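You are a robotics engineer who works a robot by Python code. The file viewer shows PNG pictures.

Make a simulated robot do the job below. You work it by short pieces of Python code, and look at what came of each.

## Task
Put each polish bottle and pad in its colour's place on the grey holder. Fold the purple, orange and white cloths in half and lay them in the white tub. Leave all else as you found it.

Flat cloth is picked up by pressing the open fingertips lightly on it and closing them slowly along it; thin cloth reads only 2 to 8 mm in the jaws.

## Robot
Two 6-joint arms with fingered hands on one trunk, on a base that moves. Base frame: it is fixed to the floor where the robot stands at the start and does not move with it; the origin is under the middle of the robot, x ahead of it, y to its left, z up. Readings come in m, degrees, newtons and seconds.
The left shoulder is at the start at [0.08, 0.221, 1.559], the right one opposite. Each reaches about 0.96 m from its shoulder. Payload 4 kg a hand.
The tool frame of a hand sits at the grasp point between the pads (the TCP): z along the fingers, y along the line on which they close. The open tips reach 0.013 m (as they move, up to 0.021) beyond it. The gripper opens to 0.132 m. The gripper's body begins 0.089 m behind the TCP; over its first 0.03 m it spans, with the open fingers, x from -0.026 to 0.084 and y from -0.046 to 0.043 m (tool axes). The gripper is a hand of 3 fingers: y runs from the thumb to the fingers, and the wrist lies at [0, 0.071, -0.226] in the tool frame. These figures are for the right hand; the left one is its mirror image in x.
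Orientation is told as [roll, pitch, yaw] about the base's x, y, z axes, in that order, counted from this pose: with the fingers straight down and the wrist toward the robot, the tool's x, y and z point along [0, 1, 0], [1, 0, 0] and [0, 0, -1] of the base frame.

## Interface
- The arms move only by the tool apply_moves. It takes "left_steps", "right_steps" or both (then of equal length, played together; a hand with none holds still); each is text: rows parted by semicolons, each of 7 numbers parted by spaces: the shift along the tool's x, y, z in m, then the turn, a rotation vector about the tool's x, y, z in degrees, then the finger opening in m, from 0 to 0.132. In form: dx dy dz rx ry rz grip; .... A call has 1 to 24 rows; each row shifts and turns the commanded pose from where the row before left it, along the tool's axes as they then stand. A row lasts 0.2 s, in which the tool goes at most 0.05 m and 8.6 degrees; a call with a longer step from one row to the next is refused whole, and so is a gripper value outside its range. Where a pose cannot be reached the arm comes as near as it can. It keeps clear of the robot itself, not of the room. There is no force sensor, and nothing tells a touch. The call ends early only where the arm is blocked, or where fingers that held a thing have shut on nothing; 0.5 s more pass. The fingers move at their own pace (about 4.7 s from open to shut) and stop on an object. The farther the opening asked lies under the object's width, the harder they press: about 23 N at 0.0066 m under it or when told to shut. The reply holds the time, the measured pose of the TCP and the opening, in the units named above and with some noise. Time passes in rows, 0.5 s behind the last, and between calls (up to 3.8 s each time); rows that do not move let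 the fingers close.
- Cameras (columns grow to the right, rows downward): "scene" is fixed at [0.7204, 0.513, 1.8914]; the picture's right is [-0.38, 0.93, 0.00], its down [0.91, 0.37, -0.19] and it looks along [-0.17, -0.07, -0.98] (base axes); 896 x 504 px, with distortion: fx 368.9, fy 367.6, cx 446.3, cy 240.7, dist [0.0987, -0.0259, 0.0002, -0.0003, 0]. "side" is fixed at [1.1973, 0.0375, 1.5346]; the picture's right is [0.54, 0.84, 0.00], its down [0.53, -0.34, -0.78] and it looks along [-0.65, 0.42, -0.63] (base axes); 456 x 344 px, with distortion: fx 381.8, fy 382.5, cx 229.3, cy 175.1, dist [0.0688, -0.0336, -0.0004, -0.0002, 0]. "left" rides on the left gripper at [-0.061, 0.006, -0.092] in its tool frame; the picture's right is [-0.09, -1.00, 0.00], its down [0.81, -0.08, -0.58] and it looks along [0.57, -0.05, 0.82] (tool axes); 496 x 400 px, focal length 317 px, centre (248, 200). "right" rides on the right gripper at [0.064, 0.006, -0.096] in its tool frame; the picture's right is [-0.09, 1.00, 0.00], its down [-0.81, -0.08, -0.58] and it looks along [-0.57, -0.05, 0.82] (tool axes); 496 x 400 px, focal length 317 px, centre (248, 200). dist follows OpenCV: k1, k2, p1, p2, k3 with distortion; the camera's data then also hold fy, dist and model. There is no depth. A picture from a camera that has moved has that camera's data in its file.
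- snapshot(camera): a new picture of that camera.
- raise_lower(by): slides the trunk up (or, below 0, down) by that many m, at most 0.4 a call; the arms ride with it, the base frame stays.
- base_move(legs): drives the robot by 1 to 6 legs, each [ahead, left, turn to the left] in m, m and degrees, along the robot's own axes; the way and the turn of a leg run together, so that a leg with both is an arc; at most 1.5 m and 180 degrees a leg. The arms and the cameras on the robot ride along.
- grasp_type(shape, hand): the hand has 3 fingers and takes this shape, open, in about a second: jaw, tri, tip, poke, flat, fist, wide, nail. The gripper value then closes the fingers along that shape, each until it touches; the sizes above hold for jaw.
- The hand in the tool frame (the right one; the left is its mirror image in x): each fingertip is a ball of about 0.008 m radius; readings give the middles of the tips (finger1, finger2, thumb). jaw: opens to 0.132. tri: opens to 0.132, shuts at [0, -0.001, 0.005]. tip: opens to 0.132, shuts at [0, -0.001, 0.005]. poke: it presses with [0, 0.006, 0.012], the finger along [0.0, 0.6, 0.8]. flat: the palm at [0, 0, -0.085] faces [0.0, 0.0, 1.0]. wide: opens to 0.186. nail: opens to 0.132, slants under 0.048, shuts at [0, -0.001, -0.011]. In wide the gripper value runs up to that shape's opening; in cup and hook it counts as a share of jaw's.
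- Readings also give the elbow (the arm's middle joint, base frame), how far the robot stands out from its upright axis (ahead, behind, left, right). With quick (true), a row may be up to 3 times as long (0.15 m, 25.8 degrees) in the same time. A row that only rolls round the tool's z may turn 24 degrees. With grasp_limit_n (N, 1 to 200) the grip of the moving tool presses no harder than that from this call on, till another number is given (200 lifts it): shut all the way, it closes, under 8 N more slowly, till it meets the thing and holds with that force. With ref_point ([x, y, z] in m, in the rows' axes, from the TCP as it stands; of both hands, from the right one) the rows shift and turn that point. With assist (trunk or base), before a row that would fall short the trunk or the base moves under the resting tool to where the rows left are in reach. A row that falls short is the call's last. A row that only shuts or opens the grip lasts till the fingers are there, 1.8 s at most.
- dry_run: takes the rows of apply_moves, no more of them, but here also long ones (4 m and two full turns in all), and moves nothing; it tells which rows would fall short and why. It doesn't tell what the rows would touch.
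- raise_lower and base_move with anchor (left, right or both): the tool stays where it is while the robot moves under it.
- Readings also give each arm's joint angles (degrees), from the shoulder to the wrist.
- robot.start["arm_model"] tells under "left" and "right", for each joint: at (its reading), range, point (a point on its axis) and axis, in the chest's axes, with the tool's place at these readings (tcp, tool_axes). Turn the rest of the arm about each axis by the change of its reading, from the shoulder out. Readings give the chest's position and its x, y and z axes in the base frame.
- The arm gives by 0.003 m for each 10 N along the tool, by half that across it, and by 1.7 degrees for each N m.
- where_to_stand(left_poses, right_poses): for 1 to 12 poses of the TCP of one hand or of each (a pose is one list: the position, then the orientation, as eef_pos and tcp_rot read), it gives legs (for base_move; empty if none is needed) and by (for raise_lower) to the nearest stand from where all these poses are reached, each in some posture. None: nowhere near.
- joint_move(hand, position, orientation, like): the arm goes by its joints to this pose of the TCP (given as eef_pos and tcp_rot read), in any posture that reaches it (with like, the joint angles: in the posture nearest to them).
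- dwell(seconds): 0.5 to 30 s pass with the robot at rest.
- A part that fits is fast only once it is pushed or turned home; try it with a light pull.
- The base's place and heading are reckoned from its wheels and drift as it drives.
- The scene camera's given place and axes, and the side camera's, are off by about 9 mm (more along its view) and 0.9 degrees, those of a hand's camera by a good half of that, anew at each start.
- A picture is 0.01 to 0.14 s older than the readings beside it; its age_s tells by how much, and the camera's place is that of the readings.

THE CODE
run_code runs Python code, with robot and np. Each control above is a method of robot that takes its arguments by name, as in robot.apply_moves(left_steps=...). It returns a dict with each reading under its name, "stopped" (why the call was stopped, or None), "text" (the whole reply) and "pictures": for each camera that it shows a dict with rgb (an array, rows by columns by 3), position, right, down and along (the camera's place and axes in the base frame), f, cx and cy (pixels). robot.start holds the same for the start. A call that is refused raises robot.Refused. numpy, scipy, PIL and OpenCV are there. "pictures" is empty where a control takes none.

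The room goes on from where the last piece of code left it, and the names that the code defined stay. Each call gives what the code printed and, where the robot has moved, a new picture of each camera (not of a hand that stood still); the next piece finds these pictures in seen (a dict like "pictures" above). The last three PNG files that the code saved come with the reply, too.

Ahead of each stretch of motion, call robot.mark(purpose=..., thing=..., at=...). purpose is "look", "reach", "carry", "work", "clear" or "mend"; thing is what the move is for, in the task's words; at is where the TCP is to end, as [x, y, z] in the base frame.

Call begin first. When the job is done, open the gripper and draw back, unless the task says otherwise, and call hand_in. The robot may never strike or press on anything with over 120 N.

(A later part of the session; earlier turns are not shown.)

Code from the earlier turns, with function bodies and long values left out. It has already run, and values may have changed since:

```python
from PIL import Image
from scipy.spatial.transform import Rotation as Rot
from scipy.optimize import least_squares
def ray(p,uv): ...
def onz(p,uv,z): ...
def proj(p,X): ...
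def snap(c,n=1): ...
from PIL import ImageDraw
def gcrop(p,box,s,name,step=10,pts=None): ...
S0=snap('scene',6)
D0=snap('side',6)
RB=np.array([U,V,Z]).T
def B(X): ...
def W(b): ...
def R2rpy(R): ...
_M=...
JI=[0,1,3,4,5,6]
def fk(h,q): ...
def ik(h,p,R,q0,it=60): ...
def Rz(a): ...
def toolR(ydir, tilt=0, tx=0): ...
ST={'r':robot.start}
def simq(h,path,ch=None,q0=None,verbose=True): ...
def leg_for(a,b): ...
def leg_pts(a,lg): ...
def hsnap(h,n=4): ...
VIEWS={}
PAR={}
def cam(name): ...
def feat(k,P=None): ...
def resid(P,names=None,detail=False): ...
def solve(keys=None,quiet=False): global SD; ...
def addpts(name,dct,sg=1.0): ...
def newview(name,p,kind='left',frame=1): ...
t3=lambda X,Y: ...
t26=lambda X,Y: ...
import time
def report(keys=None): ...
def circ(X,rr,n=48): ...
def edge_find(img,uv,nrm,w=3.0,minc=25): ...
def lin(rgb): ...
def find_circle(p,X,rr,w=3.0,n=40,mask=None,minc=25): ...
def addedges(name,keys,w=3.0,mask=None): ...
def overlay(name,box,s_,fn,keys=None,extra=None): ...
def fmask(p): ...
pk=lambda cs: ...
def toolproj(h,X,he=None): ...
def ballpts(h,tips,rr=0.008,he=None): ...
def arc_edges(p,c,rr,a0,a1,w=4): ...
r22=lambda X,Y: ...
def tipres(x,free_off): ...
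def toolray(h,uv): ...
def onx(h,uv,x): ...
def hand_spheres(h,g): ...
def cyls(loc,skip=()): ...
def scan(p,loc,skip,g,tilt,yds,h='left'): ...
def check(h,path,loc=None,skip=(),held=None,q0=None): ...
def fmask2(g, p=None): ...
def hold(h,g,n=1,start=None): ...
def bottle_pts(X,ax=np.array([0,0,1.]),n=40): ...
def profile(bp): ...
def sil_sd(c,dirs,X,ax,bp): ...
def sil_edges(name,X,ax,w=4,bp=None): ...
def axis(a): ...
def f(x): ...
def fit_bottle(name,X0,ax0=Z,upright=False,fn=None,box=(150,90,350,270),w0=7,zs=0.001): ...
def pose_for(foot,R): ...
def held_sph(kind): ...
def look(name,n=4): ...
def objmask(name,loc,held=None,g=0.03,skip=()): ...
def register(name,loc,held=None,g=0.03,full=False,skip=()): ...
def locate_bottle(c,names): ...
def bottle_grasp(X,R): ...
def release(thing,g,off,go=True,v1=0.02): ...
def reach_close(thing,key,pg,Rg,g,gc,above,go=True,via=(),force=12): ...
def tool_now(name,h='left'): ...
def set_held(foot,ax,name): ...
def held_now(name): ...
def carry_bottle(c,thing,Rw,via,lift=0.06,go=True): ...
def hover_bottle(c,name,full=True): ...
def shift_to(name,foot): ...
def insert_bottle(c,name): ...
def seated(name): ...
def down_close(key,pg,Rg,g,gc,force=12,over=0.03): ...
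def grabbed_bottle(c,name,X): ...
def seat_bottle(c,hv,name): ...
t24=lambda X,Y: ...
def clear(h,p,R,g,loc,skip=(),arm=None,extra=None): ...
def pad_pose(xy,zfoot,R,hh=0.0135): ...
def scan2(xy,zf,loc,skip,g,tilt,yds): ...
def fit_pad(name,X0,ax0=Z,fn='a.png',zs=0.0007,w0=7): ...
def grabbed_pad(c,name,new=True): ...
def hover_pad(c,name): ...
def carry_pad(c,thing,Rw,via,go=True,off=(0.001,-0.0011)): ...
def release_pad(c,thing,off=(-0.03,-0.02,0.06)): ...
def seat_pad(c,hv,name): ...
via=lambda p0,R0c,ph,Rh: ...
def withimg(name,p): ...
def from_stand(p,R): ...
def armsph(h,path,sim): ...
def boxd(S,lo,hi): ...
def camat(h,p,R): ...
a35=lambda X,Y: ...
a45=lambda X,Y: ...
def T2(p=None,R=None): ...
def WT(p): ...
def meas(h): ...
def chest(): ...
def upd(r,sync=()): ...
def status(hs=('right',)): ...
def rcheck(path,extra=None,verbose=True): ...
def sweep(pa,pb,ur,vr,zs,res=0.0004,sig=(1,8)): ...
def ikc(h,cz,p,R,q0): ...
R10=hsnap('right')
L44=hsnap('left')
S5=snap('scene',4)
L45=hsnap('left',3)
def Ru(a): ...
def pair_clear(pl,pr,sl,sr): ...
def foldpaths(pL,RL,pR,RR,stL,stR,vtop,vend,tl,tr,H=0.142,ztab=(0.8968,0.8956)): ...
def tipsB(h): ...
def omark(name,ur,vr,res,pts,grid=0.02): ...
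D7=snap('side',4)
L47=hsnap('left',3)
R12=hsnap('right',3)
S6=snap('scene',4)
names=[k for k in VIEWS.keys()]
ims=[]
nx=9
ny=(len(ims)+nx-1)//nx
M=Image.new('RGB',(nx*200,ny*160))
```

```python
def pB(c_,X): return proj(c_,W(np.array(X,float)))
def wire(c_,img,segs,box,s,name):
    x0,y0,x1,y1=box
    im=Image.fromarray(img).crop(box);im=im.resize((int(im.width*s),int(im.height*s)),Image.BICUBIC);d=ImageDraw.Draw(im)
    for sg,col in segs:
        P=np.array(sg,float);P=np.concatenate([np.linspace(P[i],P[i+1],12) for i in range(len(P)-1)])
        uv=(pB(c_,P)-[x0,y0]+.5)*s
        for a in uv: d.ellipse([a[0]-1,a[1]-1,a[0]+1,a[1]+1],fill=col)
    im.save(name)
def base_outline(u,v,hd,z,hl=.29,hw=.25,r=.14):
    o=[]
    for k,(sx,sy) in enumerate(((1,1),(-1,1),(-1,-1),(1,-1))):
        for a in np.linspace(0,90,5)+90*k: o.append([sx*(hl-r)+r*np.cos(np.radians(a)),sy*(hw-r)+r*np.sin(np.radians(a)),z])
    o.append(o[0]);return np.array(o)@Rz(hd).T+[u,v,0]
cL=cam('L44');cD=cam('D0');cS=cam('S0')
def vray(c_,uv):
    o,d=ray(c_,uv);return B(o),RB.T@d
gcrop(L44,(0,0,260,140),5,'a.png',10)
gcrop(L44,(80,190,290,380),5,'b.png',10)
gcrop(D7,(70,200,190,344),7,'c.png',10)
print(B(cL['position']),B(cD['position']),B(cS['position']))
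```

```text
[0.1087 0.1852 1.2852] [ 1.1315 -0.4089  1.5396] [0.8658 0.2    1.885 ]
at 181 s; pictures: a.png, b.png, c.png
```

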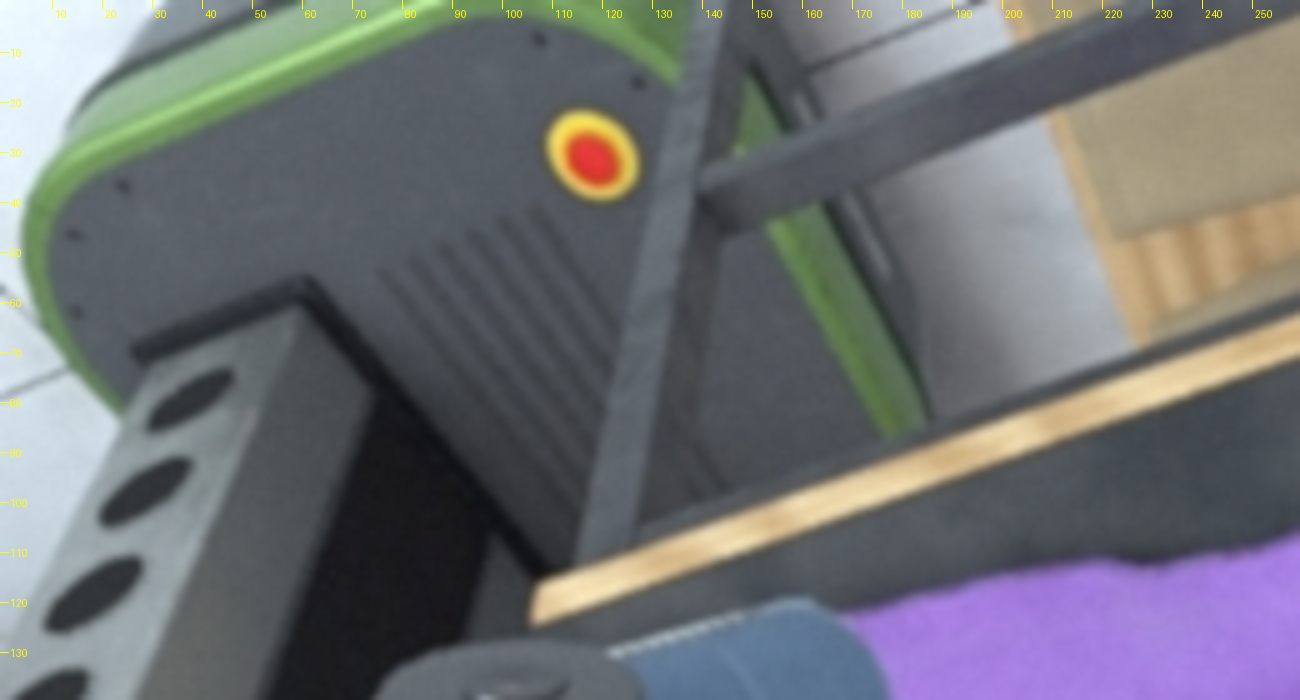

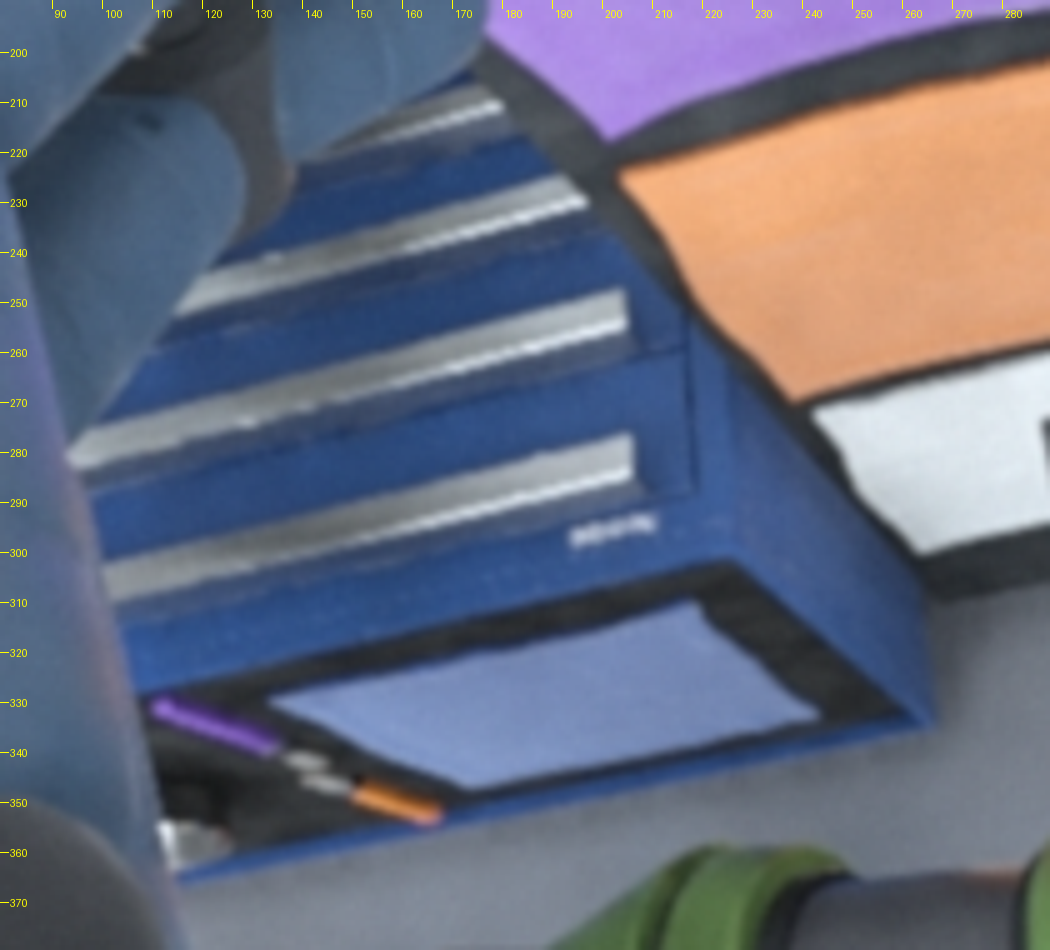

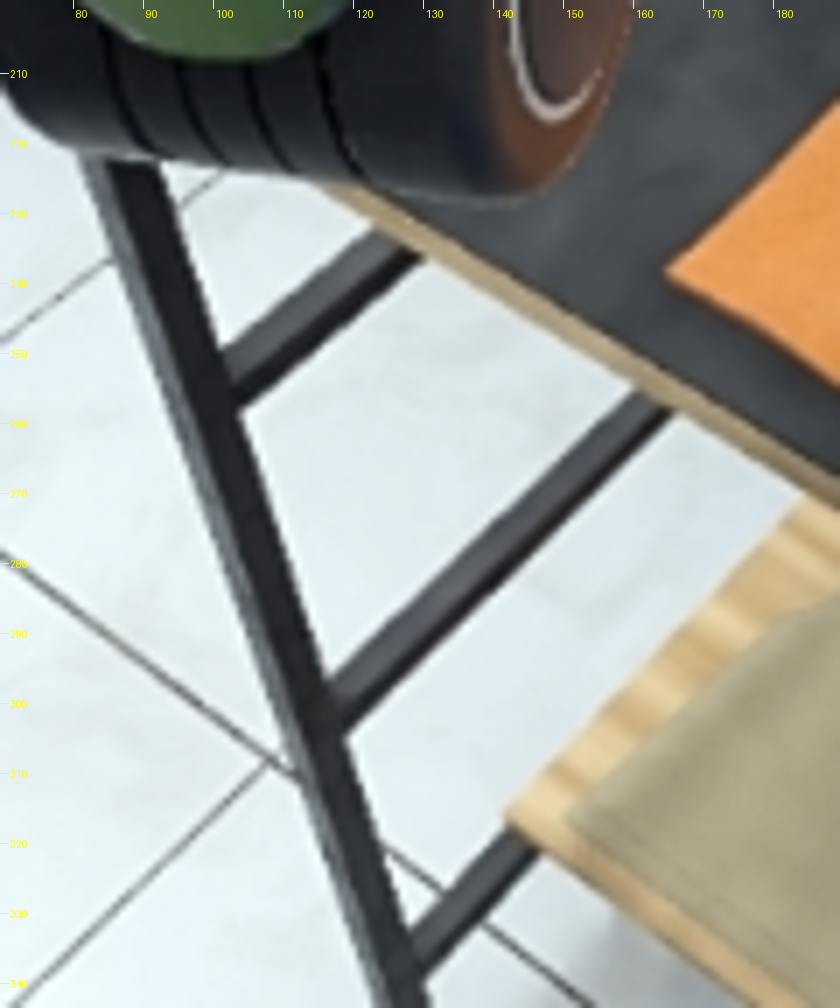

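```python
def vline(obs):
    A=[];b=[]
    for c_,uv in obs:
        o,d=vray(c_,uv);n=np.array([-d[1],d[0]]);n/=np.linalg.norm(n);A.append(n);b.append(n@o[:2])
    A=np.array(A);x=np.linalg.lstsq(A,np.array(b),rcond=None)[0];return x,(A@x-b).round(4)
print('ac',vline([(cD,(81,222)),(cD,(123,343)),(cL,(139,0)),(cL,(114.5,112))]))
print('bd',vline([(cD,(92,222)),(cD,(131,343)),(cL,(150,5)),(cL,(139,100))]))
for uv in ((85.5,222),(125.5,343)):
    o,d=vray(cD,uv);print('bc',[ (o+d*(v_-o[1])/d[1]).round(3) for v_ in(-0.066,-0.05,-0.04)])
# handles
gcrop(S6,(290,305,370,365),12,'a.png',5)
for uv in ((205.5,284),(204.5,254),(196,229),(179,211)):
    o,d=vray(cL,uv);print('handle',[(o+d*(u_-o[0])/d[0]).round(3) for u_ in(0.885,0.9)])
segs=[(base_outline(0.599,-0.353,90.4,z),col) for z,col in((0.2,(255,0,0)),(0.28,(255,255,0)))]
wire(cL,L44['rgb'],segs,(0,0,260,140),5,'b.png')
wire(cS,S5['rgb'],segs,(230,170,390,340),6,'c.png')
```

```text
ac (array([ 0.3765, -0.0688]), array([ 0.0037, -0.0036, -0.0007,  0.0008]))
bd (array([ 0.4109, -0.0565]), array([ 0.0033, -0.0035,  0.0032, -0.0033]))
bc [array([ 0.404, -0.066,  0.796]), array([ 0.37 , -0.05 ,  0.761]), array([ 0.349, -0.04 ,  0.739])]
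bc [array([ 0.381, -0.066,  0.124]), array([ 0.346, -0.05 ,  0.058]), array([ 0.324, -0.04 ,  0.016])]
handle [array([ 0.885, -0.125,  0.929]), array([ 0.9  , -0.131,  0.922])]
handle [array([ 0.885, -0.124,  0.836]), array([ 0.9  , -0.13 ,  0.828])]
handle [array([ 0.885, -0.149,  0.742]), array([ 0.9  , -0.155,  0.732])]
handle [array([ 0.885, -0.207,  0.654]), array([ 0.9  , -0.215,  0.642])]
at 181 s; pictures: a.png, b.png, c.png
```

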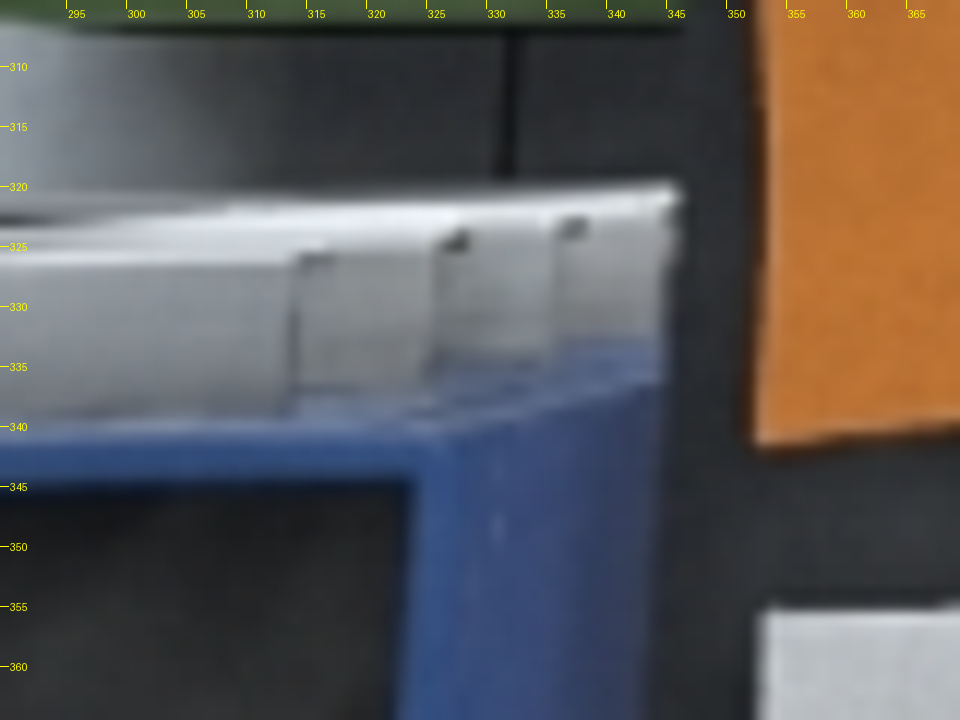

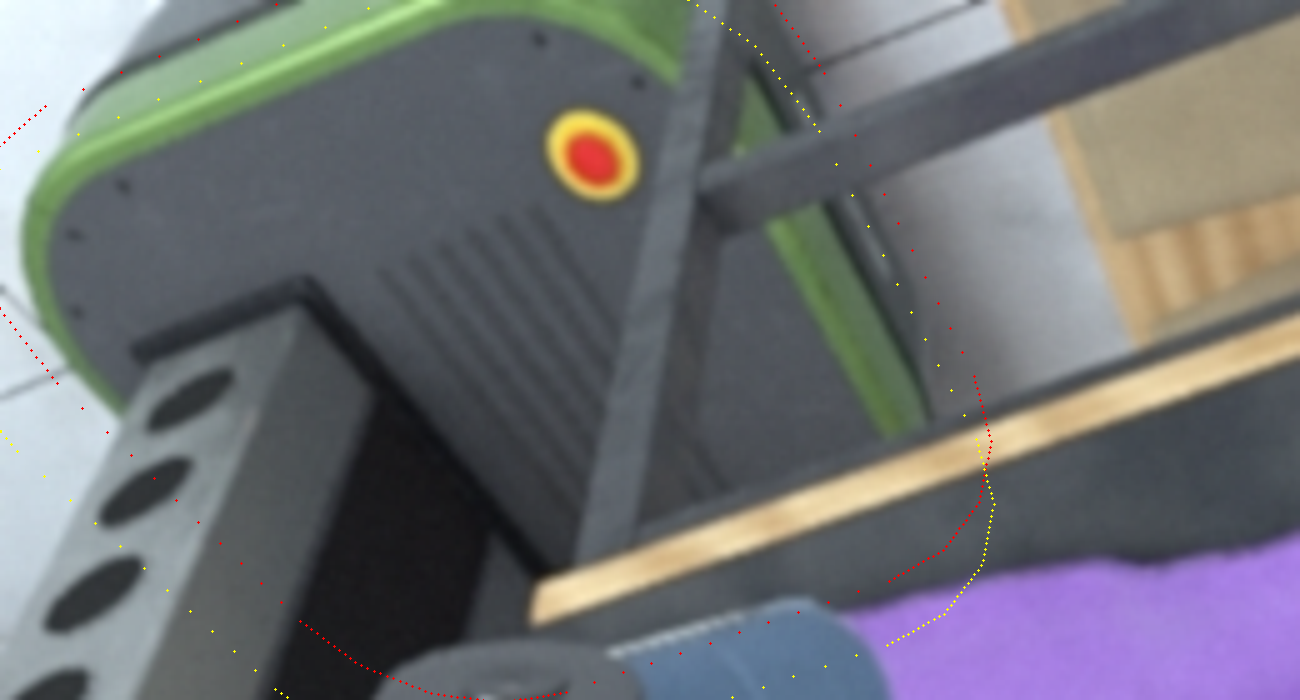

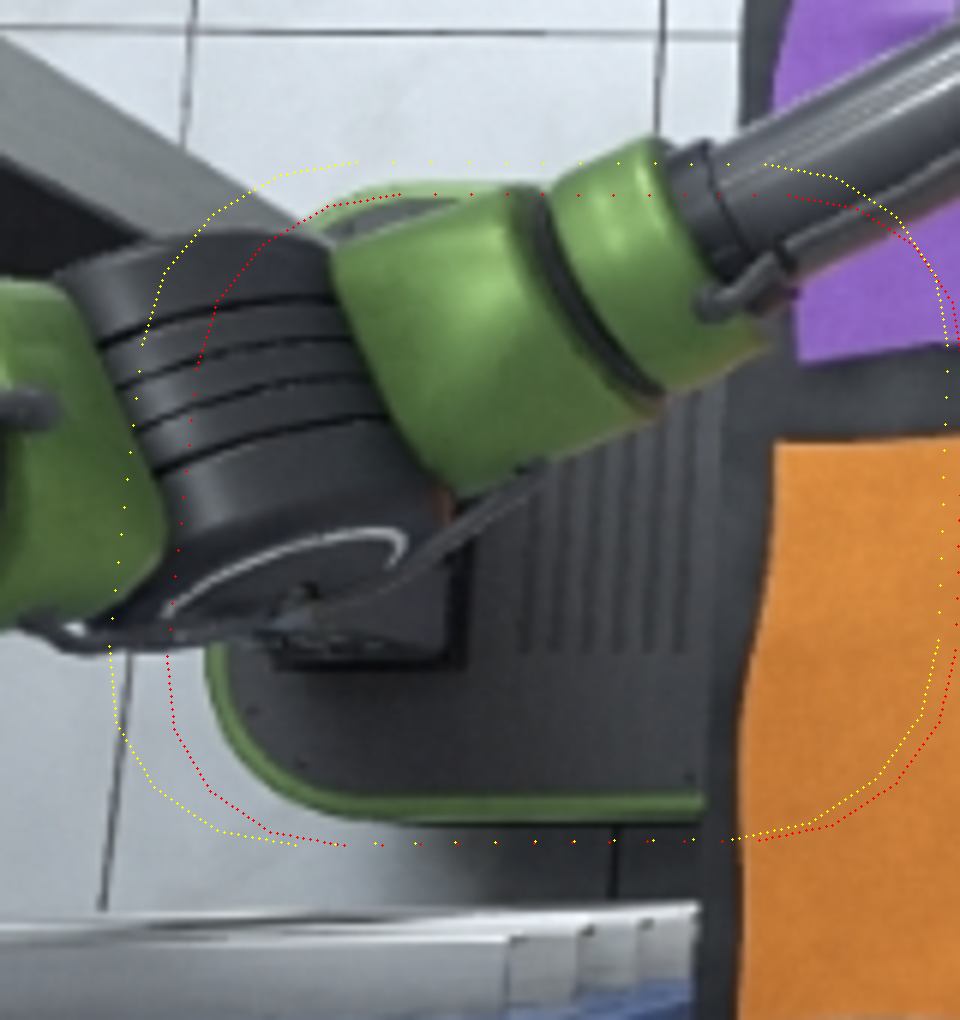

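```python
gcrop(S6,(255,190,355,320),8,'a.png',10)
gcrop(D0,(0,120,140,300),6,'b.png',10)
Image.fromarray(R10['rgb']).resize((992,800),Image.BICUBIC).save('c.png')
for uv in ((300,320.8),(345,319.8),(290,321.3),(260,322)):
    o,d=vray(cS,uv);print([(o+d*(z-o[2])/d[2]).round(3) for z in(0.2,0.4,0.65,0.93)])
for uv in ((300,307),(340,307),(300,200.2),(264.2,280)):
    o,d=vray(cS,uv);print([(o+d*(z-o[2])/d[2]).round(3) for z in(0.05,0.2,0.25)])
```

```text
[array([ 0.895, -0.441,  0.2  ]), array([ 0.891, -0.365,  0.4  ]), array([ 0.887, -0.27 ,  0.65 ]), array([ 0.882, -0.163,  0.93 ])]
[array([ 0.892, -0.247,  0.2  ]), array([ 0.889, -0.194,  0.4  ]), array([ 0.885, -0.128,  0.65 ]), array([ 0.881, -0.053,  0.93 ])]
[array([ 0.897, -0.483,  0.2  ]), array([ 0.893, -0.402,  0.4  ]), array([ 0.888, -0.301,  0.65 ]), array([ 0.883, -0.187,  0.93 ])]
[array([ 0.898, -0.61 ,  0.2  ]), array([ 0.894, -0.514,  0.4  ]), array([ 0.89 , -0.393,  0.65 ]), array([ 0.884, -0.259,  0.93 ])]
[array([ 0.833, -0.504,  0.05 ]), array([ 0.835, -0.446,  0.2  ]), array([ 0.836, -0.427,  0.25 ])]
[array([ 0.834, -0.315,  0.05 ]), array([ 0.836, -0.273,  0.2  ]), array([ 0.837, -0.259,  0.25 ])]
[array([ 0.295, -0.549,  0.05 ]), array([ 0.342, -0.488,  0.2  ]), array([ 0.357, -0.467,  0.25 ])]
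[array([ 0.702, -0.685,  0.05 ]), array([ 0.716, -0.612,  0.2  ]), array([ 0.72 , -0.588,  0.25 ])]
at 181 s; pictures: a.png, b.png, c.png
```

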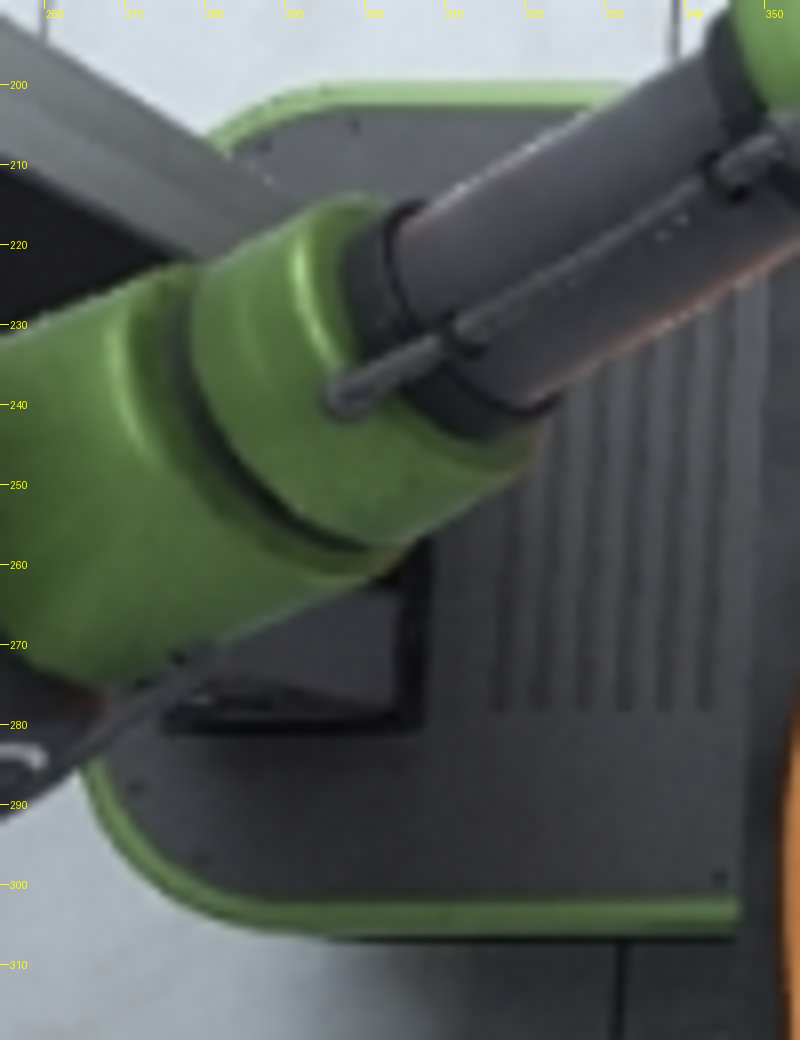

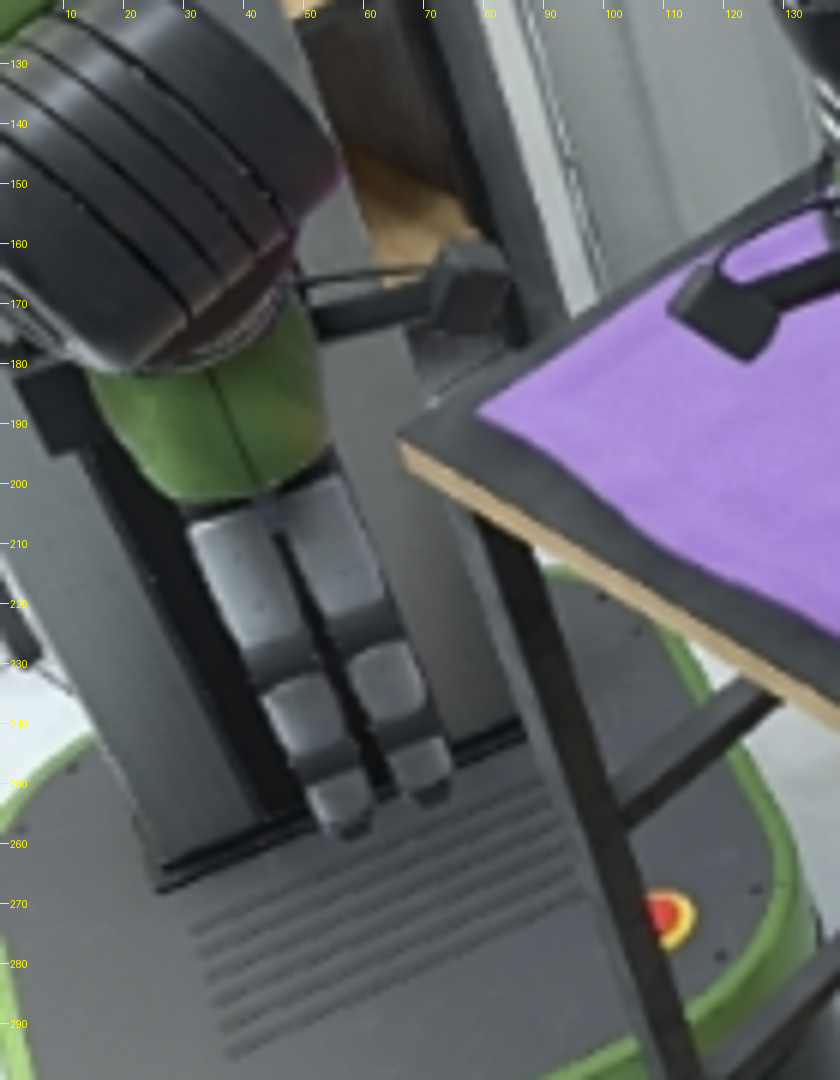

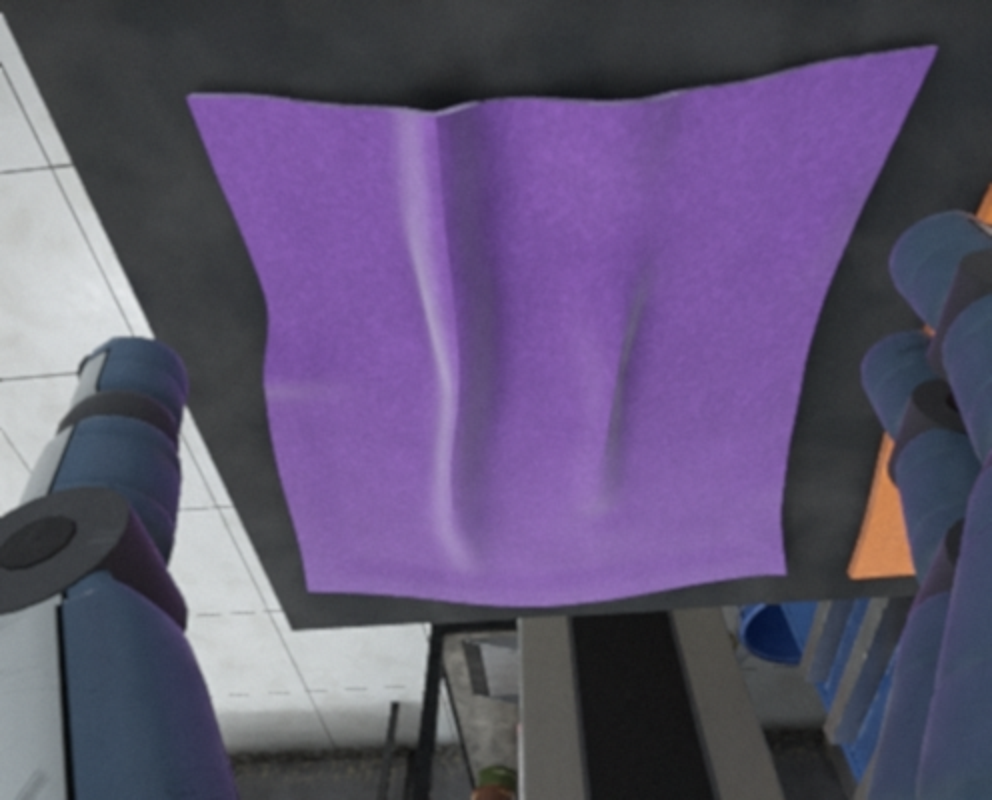

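```python
def rrsd(P,u,v,hd,hl,hw,r):
    q=np.abs((P[:,:2]-[u,v])@Rz(hd)[:2,:2])-[hl-r,hw-r];return np.linalg.norm(np.maximum(q,0),axis=1)+np.minimum(q.max(1),0)-r
# boundary between dark top plate and green rim
pS=[(300,202.5),(325,202.5),(290,204),(283,208),(266.5,286),(272,295.5),(280,300.5),(290,302.3),(320,302.3),(345,302.2)]
pL_=[(9.5,47),(12,38),(20,32),(50,19),(80,6),(100,3),(120,7),(134,16),(153,45),(177,87),(12,62),(25,81)]
def onzB(c_,uvs,z): return np.array([B(onz(c_,uv,z)) for uv in uvs])
def fres(x):
    P=np.r_[onzB(cS,pS,x[5]),onzB(cL,pL_,x[5])];return rrsd(P,x[0],x[1],90.4,x[2],x[3],x[4])
so=least_squares(fres,[0.599,-0.353,.25,.23,.12,.22]);print(so.x,so.fun.round(3))
for uv in((183,60),(172,35),(165,24),(186,83)):
    print('front bumper',[onzB(cL,[uv],z).round(3) for z in(0.03,0.08,0.13)])
def pose7(p,R): 
    # bench frame 2 -> base readings
    f=PAR['fr2'][0];A=Rz(np.degrees(f[2]));o=np.array([.7,.3,0])
    p0=A.T@(np.array(p)-o-[f[0],f[1],0])+o;return [float(x) for x in np.r_[W(p0),R2rpy(RB@A.T@R)]]
print(pose7(*meas('left')),ST['r']['left_eef_pos'],ST['r']['left_tcp_rot'])
def hR(head,pitch,roll):
    # fingers along heading, pitched below level; roll 0: y up/away, 180: y down/toward robot
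    return Rz(head)@Rot.from_euler('y',pitch-90,degrees=True).as_matrix()@toolR(0)@Rot.from_euler('z',roll,degrees=True).as_matrix()
print(hR(0,30,0).round(2))
for pl_,pr_ in((50,15),(40,10),(60,25)):
    o=robot.where_to_stand(left_poses=[pose7([1.10,0.37,1.02],hR(40,pl_,180)),pose7([1.10,0.28,0.95],hR(40,pl_+15,180))],right_poses=[pose7([1.31,0.37,1.02],hR(55,pr_,0)),pose7([1.31,0.28,0.95],hR(55,pr_+15,0))])
    print(o['text'] if isinstance(o,dict) else o)
```

```text
[ 0.5949 -0.3501  0.2236  0.2238  0.1136  0.2606] [ 0.001  0.001  0.002  0.001  0.005  0.004  0.    -0.003 -0.001 -0.001 -0.003  0.001  0.001  0.001  0.001 -0.003 -0.001  0.001 -0.     0.001 -0.005 -0.003]
front bumper [array([[ 0.725, -0.117,  0.03 ]]), array([[ 0.701, -0.105,  0.08 ]]), array([[ 0.676, -0.093,  0.13 ]])]
front bumper [array([[ 0.621, -0.112,  0.03 ]]), array([[ 0.601, -0.1  ,  0.08 ]]), array([[ 0.58 , -0.088,  0.13 ]])]
front bumper [array([[ 0.577, -0.117,  0.03 ]]), array([[ 0.558, -0.105,  0.08 ]]), array([[ 0.54 , -0.093,  0.13 ]])]
front bumper [array([[ 0.823, -0.15 ,  0.03 ]]), array([[ 0.795, -0.137,  0.08 ]]), array([[ 0.766, -0.124,  0.13 ]])]
[0.3057, 0.2824999999999999, 1.0397, -1.699999999999996, 4.600000000000007, -87.4] [0.3057, 0.2825, 1.0397] [-1.7, 4.6, -87.4]
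[[ 0.    0.5   0.87]
 [ 1.    0.    0.  ]
 [ 0.    0.87 -0.5 ]]
legs: None
by: None
legs: None
by: None
legs: None
by: None
at 181 s; pictures: scene, side
```

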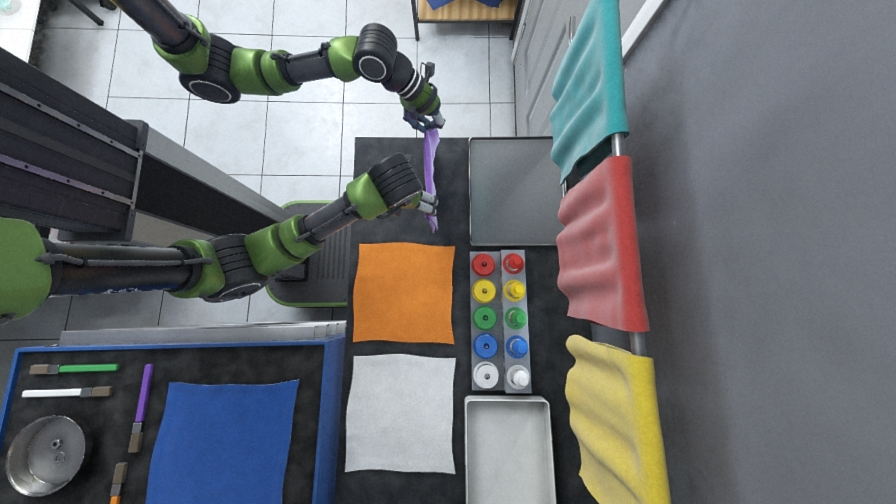

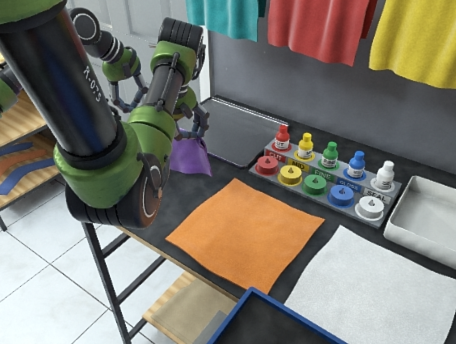

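```python
from scipy.optimize import minimize
OBS=(('towel',[0.2,0.412,1.162],[1.5,0.7,1.8]),('beige',[1.255,-1,1.15],[1.5,-0.125,2]),('cab',[0.915,-0.8,0],[1.5,-0.075,0.99]),('wall',[1.378,-1,0],[1.6,1,2]),('table',[0.36,-0.066,0],[1.4,0.57,0.884]),
        ('bottles',[0.715,0.356,0],[1.033,0.396,0.982]),('pads',[0.70,0.27,0],[1.045,0.33,0.928]),('holder',[0.70,0.345,0],[1.052,0.41,0.93]),
        ('tubL',[1.061,.245,0],[1.069,.443,.934]),('tubR',[1.360,.245,0],[1.368,.443,.934]),('tubN',[1.061,.245,0],[1.368,.253,.934]),('tubF',[1.061,.436,0],[1.368,.444,.934]))
def hchest(u,v,hd,z): return np.array([u,v,z]),Rz(hd)
def gcheck(h,path,ch=None,q0=None,verbose=True,lim=30):
    sim=simq(h,path,ch,q0,verbose);S=armsph(h,path,sim);o={}
    for k,lo,hi in OBS:
        dd=boxd(S,lo,hi).min(1);o[k]=(round(float(dd.min())*1000,1),int(dd.argmin()))
    if verbose: print('  ',{k:v for k,v in o.items() if v[0]<lim})
    return sim,o
def handclear(h,p,R,g):
    sp=hand_spheres(h,g);S=np.c_[sp[:,:3]@R.T+p,sp[:,3]]
    return np.array([boxd(S,lo,hi).min() for k,lo,hi in OBS])
def wrist_d(h,ch,p,R):
    c,Rc=ch;sh=c+Rc@np.array([0.0744,0.22*(1 if h=='left' else -1),0]);return np.linalg.norm(p+R@np.array([0,0.071,-0.226])-sh)
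def best_pose(h,ch,p,Rn,q0,g=0.025,zfree=False,wz=30,mc=0.008,wd=0.705,Rprev=None):
    rng=_M[h]['rng'];p=np.array(p,float);c,Rc=ch
    def unpack(x): return p+[0,0,x[3]*0.1 if zfree else 0],Rot.from_rotvec(x[:3]).as_matrix()@Rn
    def res(x):
        pp,R=unpack(x);d=wrist_d(h,ch,pp,R)
        q,er=ik(h,Rc.T@(pp-c),Rc.T@R,q0,it=25)
        lim=np.maximum(0,np.maximum(q-(rng[:,1]-6),rng[:,0]+6-q))[[4,5,6]]
        return np.r_[np.cross(R[:,0],Rn[:,0]),x[:3]*0.3,wz*x[3]*0.1 if zfree else x[3],300*max(0,d-wd),300*np.maximum(0,mc-handclear(h,pp,R,g)),lim*0.3,er*50,0.1*max(0,q[5]+18)]
    best=None
    for x0 in ([0,0,0,.3],[.5,-.3,-.4,.3],[.7,-.6,-.6,.4]):
        s=least_squares(res,x0,diff_step=1e-3,max_nfev=60,x_scale=0.3)
        if best is None or s.cost<best.cost: best=s
    pp,R=unpack(best.x);q,er=ik(h,Rc.T@(pp-c),Rc.T@R,q0)
    print(h,'p',pp.round(3),'tilt %.0f zhead %.0f xoff %.0f'%(np.degrees(np.arccos(-R[2,2])),np.degrees(np.arctan2(R[1,2],R[0,2])),np.degrees(np.arccos(abs(R[0,0])))),'q',q[JI].round(),'er %.4f'%er,'wd %.3f'%wrist_d(h,ch,pp,R),'clr %.1f'%(handclear(h,pp,R,g).min()*1000),OBS[handclear(h,pp,R,g).argmin()][0])
    return pp,R,q
t0=time.time()
for cz in (1.25,1.32,1.38):
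    ch=hchest(0.593,-0.322,66,cz);print(cz)
    qL=[-25,60,0,50,30,-40,150];qR=[-12,60,0,50,0,-80,10]
    best_pose('left',ch,[1.11,0.39,1.02],toolR(270),qL,g=0)
    best_pose('left',ch,[1.11,0.29,0.905],toolR(270),qL,zfree=True)
    best_pose('right',ch,[1.32,0.39,1.02],toolR(90),qR,g=0)
    best_pose('right',ch,[1.32,0.29,0.905],toolR(90),qR,zfree=True)
print(time.time()-t0)
```

```text
1.25
left p [1.11 0.39 1.02] tilt 36 zhead 23 xoff 57 q [-24.  66.  36.  22. -29. 166.] er 0.0000 wd 0.705 clr 20.4 towel
left p [1.11  0.29  0.944] tilt 21 zhead 73 xoff 71 q [-35.  64.  36.  -2. -46. 161.] er 0.0000 wd 0.705 clr 7.7 tubL
right p [1.32 0.39 1.02] tilt 77 zhead 78 xoff 12 q [ 16.  63.  36.  13. -65. -33.] er 0.0000 wd 0.705 clr 37.5 wall
right p [1.32  0.29  0.937] tilt 36 zhead 39 xoff 57 q [  6.  61.  36. -53. -81. -62.] er 0.0000 wd 0.705 clr 7.7 tubN
1.32
left p [1.11 0.39 1.02] tilt 40 zhead 40 xoff 54 q [-27.  59.  36.  10. -15. 166.] er 0.0000 wd 0.705 clr 38.0 towel
left p [1.11  0.29  0.947] tilt 24 zhead 61 xoff 69 q [-35.  57.  36.   0. -34. 162.] er 0.0000 wd 0.705 clr 7.6 tubL
right p [1.32 0.39 1.02] tilt 82 zhead 71 xoff 21 q [ 13.  56.  36.   7. -50. -26.] er 0.0000 wd 0.705 clr 37.7 wall
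right p [1.32  0.29  0.937] tilt 40 zhead 44 xoff 62 q [  6.  55.  36. -54. -70. -56.] er 0.0000 wd 0.705 clr 7.6 tubN
1.38
left p [1.11 0.39 1.02] tilt 48 zhead 34 xoff 48 q [-27.  58.  23.  24.   8. 166.] er 0.0000 wd 0.717 clr 29.6 bottles
left p [1.11  0.29  0.936] tilt 46 zhead 64 xoff 88 q [-35.  48.  35.  27. -19. 102.] er 0.0000 wd 0.706 clr -7.7 tubL
right p [1.32 0.39 1.02] tilt 85 zhead 61 xoff 31 q [ 10.  58.  21. -12. -33.  -6.] er 0.0000 wd 0.719 clr 38.5 wall
right p [1.32  0.29  0.926] tilt 45 zhead 51 xoff 81 q [  8.  46.  36. -67. -49. -54.] er 0.0000 wd 0.705 clr 7.8 tubR
25.281880855560303
at 181 s; pictures: none, as the robot has not moved
```

```python
def ik3(h,ch,p,q,it=30):
    c,Rc=ch;t=Rc.T@(np.array(p)-c);q=np.array(q,float)
    for k in range(it):
        pp,RR,pts,axs=fk(h,q);er=t-pp
        if np.linalg.norm(er)<1e-5: break
        J=np.array([np.cross(axs[i],pp-pts[i]) for i in(0,1,3)]).T
        dq=J.T@np.linalg.solve(J@J.T+1e-4*np.eye(3),er);n=np.abs(dq).max()
        if n>.3:dq*=.3/n
        q[[0,1,3]]+=np.degrees(dq);q[3]=max(q[3],30)
    return q,np.linalg.norm(er),Rc@RR
def odesc(R): return 'tilt %.0f zhead %.0f xhead %.0f xel %.0f'%(np.degrees(np.arccos(-R[2,2])),np.degrees(np.arctan2(R[1,2],R[0,2])),np.degrees(np.arctan2(R[1,0],R[0,0])),np.degrees(np.arcsin(R[2,0])))
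def minz(h,ch,uv,q,g=0.022,mc=0.007,z0=0.96):
    z=z0
    for it in range(3):
        q,er,R=ik3(h,ch,[uv[0],uv[1],z],q)
        if er>2e-3: return None
        zz=0.905
        sp=hand_spheres(h,g);S=np.c_[sp[:,:3]@R.T+[uv[0],uv[1],0],sp[:,3]]
        zs=np.arange(0.905,1.0,0.003);SS=S[None]+np.c_[0*zs,0*zs,zs,0*zs][:,None]
        d=np.min([boxd(SS,lo,hi).min(1) for k,lo,hi in OBS],0)
        bad=np.where(d<mc)[0]
        if len(bad) and bad[-1]==len(zs)-1: return None
        z=zs[bad[-1]+1] if len(bad) else zs[0]
    return z,q,R
ch=hchest(0.593,-0.322,66,1.33)
t0=time.time();out=[]
for j5 in(0,20,40,60,80,100):
  for j6 in(-15,-25,-35,-50):
    for j7 in(164,145,125):
        m=minz('left',ch,(1.115,0.295),[-30,55,0,50,j5,j6,j7])
        if m: out.append((np.degrees(np.arccos(m[2][0,0])),m))
out.sort(key=lambda x:x[0]);zb=2
for a,(z,q,R) in out:
    if z<zb+0.004: print('%.0f z %.3f'%(a,z),q[JI].round(),odesc(R));zb=min(zb,z)
print(time.time()-t0);out=[]
for j5 in(-60,-45,-30,-15,0,15):
  for j6 in(-50,-65,-80,-95):
    for j7 in(-60,-45,-30,-15,0):
        m=minz('right',ch,(1.322,0.295),[10,55,0,50,j5,j6,j7])
        if m: out.append((np.degrees(np.arccos(-m[2][0,0])),m))
out.sort(key=lambda x:x[0]);zb=2
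for a,(z,q,R) in out:
    if z<zb+0.004: print('%.0f z %.3f'%(a,z),q[JI].round(),odesc(R));zb=min(zb,z)
```

```text
59 z 0.962 [-31.  43.  53.  20. -15. 164.] tilt 42 zhead 26 xhead -59 xel 4
61 z 0.965 [-28.  44.  51.  40. -15. 164.] tilt 47 zhead 8 xhead -58 xel 24
61 z 0.956 [-30.  50.  45.  20. -25. 164.] tilt 32 zhead 21 xhead -61 xel 5
62 z 0.959 [-26.  51.  41.  40. -25. 164.] tilt 39 zhead -3 xhead -59 xel 25
62 z 0.959 [-34.  43.  52.   0. -15. 164.] tilt 43 zhead 47 xhead -61 xel -16
65 z 0.950 [-34.  50.  44.   0. -25. 164.] tilt 32 zhead 52 xhead -64 xel -15
70 z 0.953 [-32.  48.  47.  20. -25. 145.] tilt 34 zhead 42 xhead -69 xel -13
77 z 0.953 [-36.  49.  45.   0. -25. 145.] tilt 40 zhead 65 xhead -74 xel -33
82 z 0.950 [-29.  59.  30.  40. -35. 125.] tilt 24 zhead 27 xhead -81 xel -8
88 z 0.950 [-33.  56.  36.  20. -35. 125.] tilt 31 zhead 61 xhead -88 xel -27
0.4240603446960449
14 z 0.992 [ 21.  43.  57.  15. -65. -45.] tilt 77 zhead 80 xhead 173 xel -13
15 z 0.977 [ 21.  52.  46.  15. -80. -30.] tilt 63 zhead 78 xhead 166 xel 4
16 z 0.974 [ 17.  50.  51.   0. -80. -30.] tilt 59 zhead 71 xhead 167 xel -10
25 z 0.968 [ 13.  50.  50. -15. -80. -30.] tilt 55 zhead 63 xhead 170 xel -23
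32 z 0.971 [ 19.  47.  53.   0. -65. -60.] tilt 64 zhead 85 xhead -169 xel -30
34 z 0.959 [  9.  54.  43. -30. -80. -30.] tilt 50 zhead 53 xhead 178 xel -34
43 z 0.962 [ 16.  46.  54. -15. -65. -60.] tilt 56 zhead 78 xhead -160 xel -38
46 z 0.959 [  5.  56.  35. -45. -80. -15.] tilt 55 zhead 37 xhead 172 xel -46
47 z 0.959 [ 12.  43.  57. -30. -65. -45.] tilt 59 zhead 64 xhead -168 xel -46
51 z 0.962 [  4.  55.  33. -45. -80.   0.] tilt 62 zhead 31 xhead 153 xel -45
52 z 0.950 [ 12.  48.  51. -30. -65. -60.] tilt 49 zhead 69 xhead -146 xel -43
57 z 0.950 [  9.  45.  52. -45. -65. -45.] tilt 55 zhead 55 xhead -150 xel -52
61 z 0.938 [  9.  51.  42. -45. -65. -60.] tilt 42 zhead 57 xhead -130 xel -41
67 z 0.938 [  6.  48.  42. -60. -65. -45.] tilt 51 zhead 45 xhead -128 xel -50
73 z 0.941 [ 11.  40.  56. -45. -50. -60.] tilt 55 zhead 64 xhead -121 xel -55
77 z 0.938 [  8.  39.  54. -60. -50. -45.] tilt 61 zhead 56 xhead -118 xel -60
82 z 0.929 [  8.  42.  51. -60. -50. -60.] tilt 51 zhead 54 xhead -102 xel -48
at 181 s; pictures: none, as the robot has not moved
```

```python
for cz in(1.16,1.22,1.28):
  ch=hchest(0.593,-0.322,66,cz);print('chest',cz)
  out=[]
  for j5 in(-20,-10,0,10,20,30):
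    for j6 in range(-25,-75,-5):
      for j7 in(165,155):
        m=minz('left',ch,(1.118,0.298),[-30,55,0,50,j5,j6,j7],g=0.012,mc=0.005,z0=0.94)
        if m and m[1][3]>=33: out.append((np.degrees(np.arccos(m[2][0,0])),m))
  out.sort(key=lambda x:x[0]);zb=2
  for a,(z,q,R) in out:
    if z<zb-0.001: print('L %.0f z %.3f'%(a,z),q[JI].round(),odesc(R));zb=min(zb,z)
  out=[]
  for j5 in range(-60,1,10):
    for j6 in range(-60,-112,-7):
      for j7 in range(-70,1,10):
        m=minz('right',ch,(1.322,0.298),[10,55,0,50,j5,j6,j7],g=0.012,mc=0.005,z0=0.94)
        if m and m[1][3]>=33: out.append((np.degrees(np.arccos(-m[2][0,0])),m))
  out.sort(key=lambda x:x[0]);zb=2
  for a,(z,q,R) in out:
    if z<zb-0.004: print('R %.0f z %.3f'%(a,z),q[JI].round(),odesc(R));zb=min(zb,z)
```

```text
chest 1.16
L 59 z 0.962 [-36.  45.  71. -10. -25. 165.] tilt 55 zhead 53 xhead -55 xel -24
L 60 z 0.959 [-36.  47.  69. -10. -30. 165.] tilt 51 zhead 54 xhead -57 xel -24
L 61 z 0.953 [-36.  50.  67. -10. -35. 165.] tilt 47 zhead 57 xhead -58 xel -24
L 63 z 0.947 [-34.  52.  64.   0. -40. 165.] tilt 39 zhead 48 xhead -62 xel -15
L 64 z 0.941 [-34.  56.  59.   0. -45. 165.] tilt 33 zhead 50 xhead -63 xel -14
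L 66 z 0.935 [-34.  64.  47.   0. -50. 165.] tilt 24 zhead 56 xhead -65 xel -13
R 16 z 0.956 [  14.   75.   33.  -10. -102.  -30.] tilt 42 zhead 66 xhead 169 xel -11
R 36 z 0.950 [ 10.  63.  53. -30. -95. -50.] tilt 46 zhead 58 xhead -170 xel -35
R 39 z 0.941 [  7.  69.  40. -40. -95. -50.] tilt 39 zhead 46 xhead -163 xel -36
R 54 z 0.935 [  6.  63.  47. -50. -88. -60.] tilt 43 zhead 42 xhead -143 xel -42
R 63 z 0.929 [  6.  57.  55. -50. -81. -70.] tilt 44 zhead 46 xhead -129 xel -44
R 66 z 0.917 [  4.  62.  43. -60. -81. -70.] tilt 40 zhead 32 xhead -121 xel -37
chest 1.22
L 61 z 0.956 [-34.  45.  65.   0. -25. 165.] tilt 47 zhead 45 xhead -59 xel -15
L 62 z 0.950 [-34.  47.  63.   0. -30. 165.] tilt 42 zhead 47 xhead -61 xel -15
L 63 z 0.944 [-34.  50.  59.   0. -35. 165.] tilt 36 zhead 48 xhead -62 xel -15
L 65 z 0.941 [-34.  55.  53.   0. -40. 165.] tilt 30 zhead 52 xhead -64 xel -14
L 71 z 0.938 [-30.  63.  40.  20. -45. 155.] tilt 21 zhead 25 xhead -71 xel -2
L 72 z 0.935 [-32.  63.  40.  10. -45. 155.] tilt 21 zhead 50 xhead -72 xel -12
R 15 z 0.968 [ 17.  58.  54.   0. -95. -30.] tilt 55 zhead 72 xhead 168 xel -8
R 26 z 0.962 [ 16.  56.  57. -10. -88. -50.] tilt 54 zhead 76 xhead -174 xel -25
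R 32 z 0.956 [ 13.  56.  56. -20. -88. -50.] tilt 50 zhead 68 xhead -171 xel -31
R 38 z 0.950 [ 10.  57.  53. -30. -88. -50.] tilt 47 zhead 60 xhead -167 xel -36
R 42 z 0.941 [  8.  63.  41. -40. -88. -50.] tilt 41 zhead 49 xhead -158 xel -37
R 57 z 0.932 [  6.  58.  45. -50. -81. -60.] tilt 41 zhead 44 xhead -137 xel -41
R 66 z 0.926 [  7.  54.  52. -50. -74. -70.] tilt 42 zhead 48 xhead -122 xel -41
R 69 z 0.914 [  4.  60.  38. -60. -74. -70.] tilt 37 zhead 34 xhead -115 xel -33
chest 1.28
L 61 z 0.950 [-32.  47.  55.  10. -25. 165.] tilt 38 zhead 35 xhead -61 xel -5
L 63 z 0.947 [-32.  50.  51.  10. -30. 165.] tilt 32 zhead 35 xhead -63 xel -5
L 63 z 0.941 [-29.  59.  36.  20. -35. 165.] tilt 24 zhead 12 xhead -63 xel 6
L 64 z 0.938 [-32.  59.  37.  10. -35. 165.] tilt 22 zhead 35 xhead -64 xel -3
L 73 z 0.935 [-35.  59.  36.   0. -35. 155.] tilt 28 zhead 67 xhead -72 xel -22
R 17 z 0.971 [ 18.  50.  57.   0. -81. -40.] tilt 62 zhead 76 xhead 175 xel -17
R 25 z 0.965 [ 15.  50.  58. -10. -81. -40.] tilt 59 zhead 71 xhead 177 xel -24
R 32 z 0.959 [ 13.  50.  56. -20. -81. -40.] tilt 55 zhead 64 xhead 180 xel -32
R 38 z 0.953 [ 10.  51.  53. -30. -81. -40.] tilt 52 zhead 57 xhead -175 xel -38
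R 38 z 0.947 [ 11.  57.  44. -30. -81. -50.] tilt 43 zhead 62 xhead -162 xel -34
R 54 z 0.938 [  9.  54.  46. -40. -74. -60.] tilt 42 zhead 58 xhead -141 xel -40
R 64 z 0.932 [ 10.  51.  50. -40. -67. -70.] tilt 42 zhead 62 xhead -126 xel -42
R 68 z 0.917 [  7.  56.  40. -50. -67. -70.] tilt 36 zhead 50 xhead -117 xel -35
at 181 s; pictures: none, as the robot has not moved
```

```python
cur=(0.599,-0.353,90.4);lg=leg_for(cur,(0.595,-0.325,66.0));print(lg)
pts_=np.array(leg_pts(cur,lg));print('handles',(0.895-pts_[:,0]+0.004).min()-0.29,'leg',np.hypot(pts_[:,0]-0.004-0.41,pts_[:,1]+0.003+0.069).min()-0.29)
robot.mark(purpose='carry',thing='purple cloth',at=WT([0.82,0.15,1.038]))
r=robot.base_move(legs=[[round(float(x),4) for x in lg]])
upd(r,('left','right'));status(('left','right'));print(r['robot x, y, heading'],chest(),r['text'][:300])
```

```text
[  0.0268   0.0097 -24.4   ]
handles 0.010009895718270545 leg 0.021078768152678895
left tcp [0.6361 0.2105 1.0398] err mm [0. 0. 0.] rot err [0. 0. 0.] grip 0.0015 q [-1.3, -5.5, 0.0, 113.5, 14.5, -65.6, 157.7]
right tcp [0.8236 0.1239 1.0382] err mm [0. 0. 0.] rot err [0. 0. 0.] grip 0.0 q [-25.6, 7.3, 0.0, 100.9, 14.8, -114.5, 42.7]
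t 182.6 stopped None chest [ 0.5972 -0.3242  1.5669]
[0.6727, -0.0718, 90.1] (array([ 0.5972, -0.3242,  1.5669]), array([[ 0.4132, -0.9106, -0.    ],
       [ 0.9106,  0.4132,  0.0014],
       [-0.0013, -0.0006,  1.    ]])) clock: 182.6
left_eef_pos: [0.4856, 0.4304, 1.0398]
left_tcp_rot: [-1.7, 4.6, -112.2]
left_grip_width: 0.0015
left_shape: jaw
left_fingertips: [[-0.0114, 0.0046, 0.0062], [0.0115, 0.0057, 0.0015], [0.0005, -0.0014, -0.0013]]
left_joint angles: [-1.3, -5.5, 0.0, 113.5, 14.5, -65.6, 157.7]
left_elbow:
at 183 s; pictures: scene, right, left, side
```

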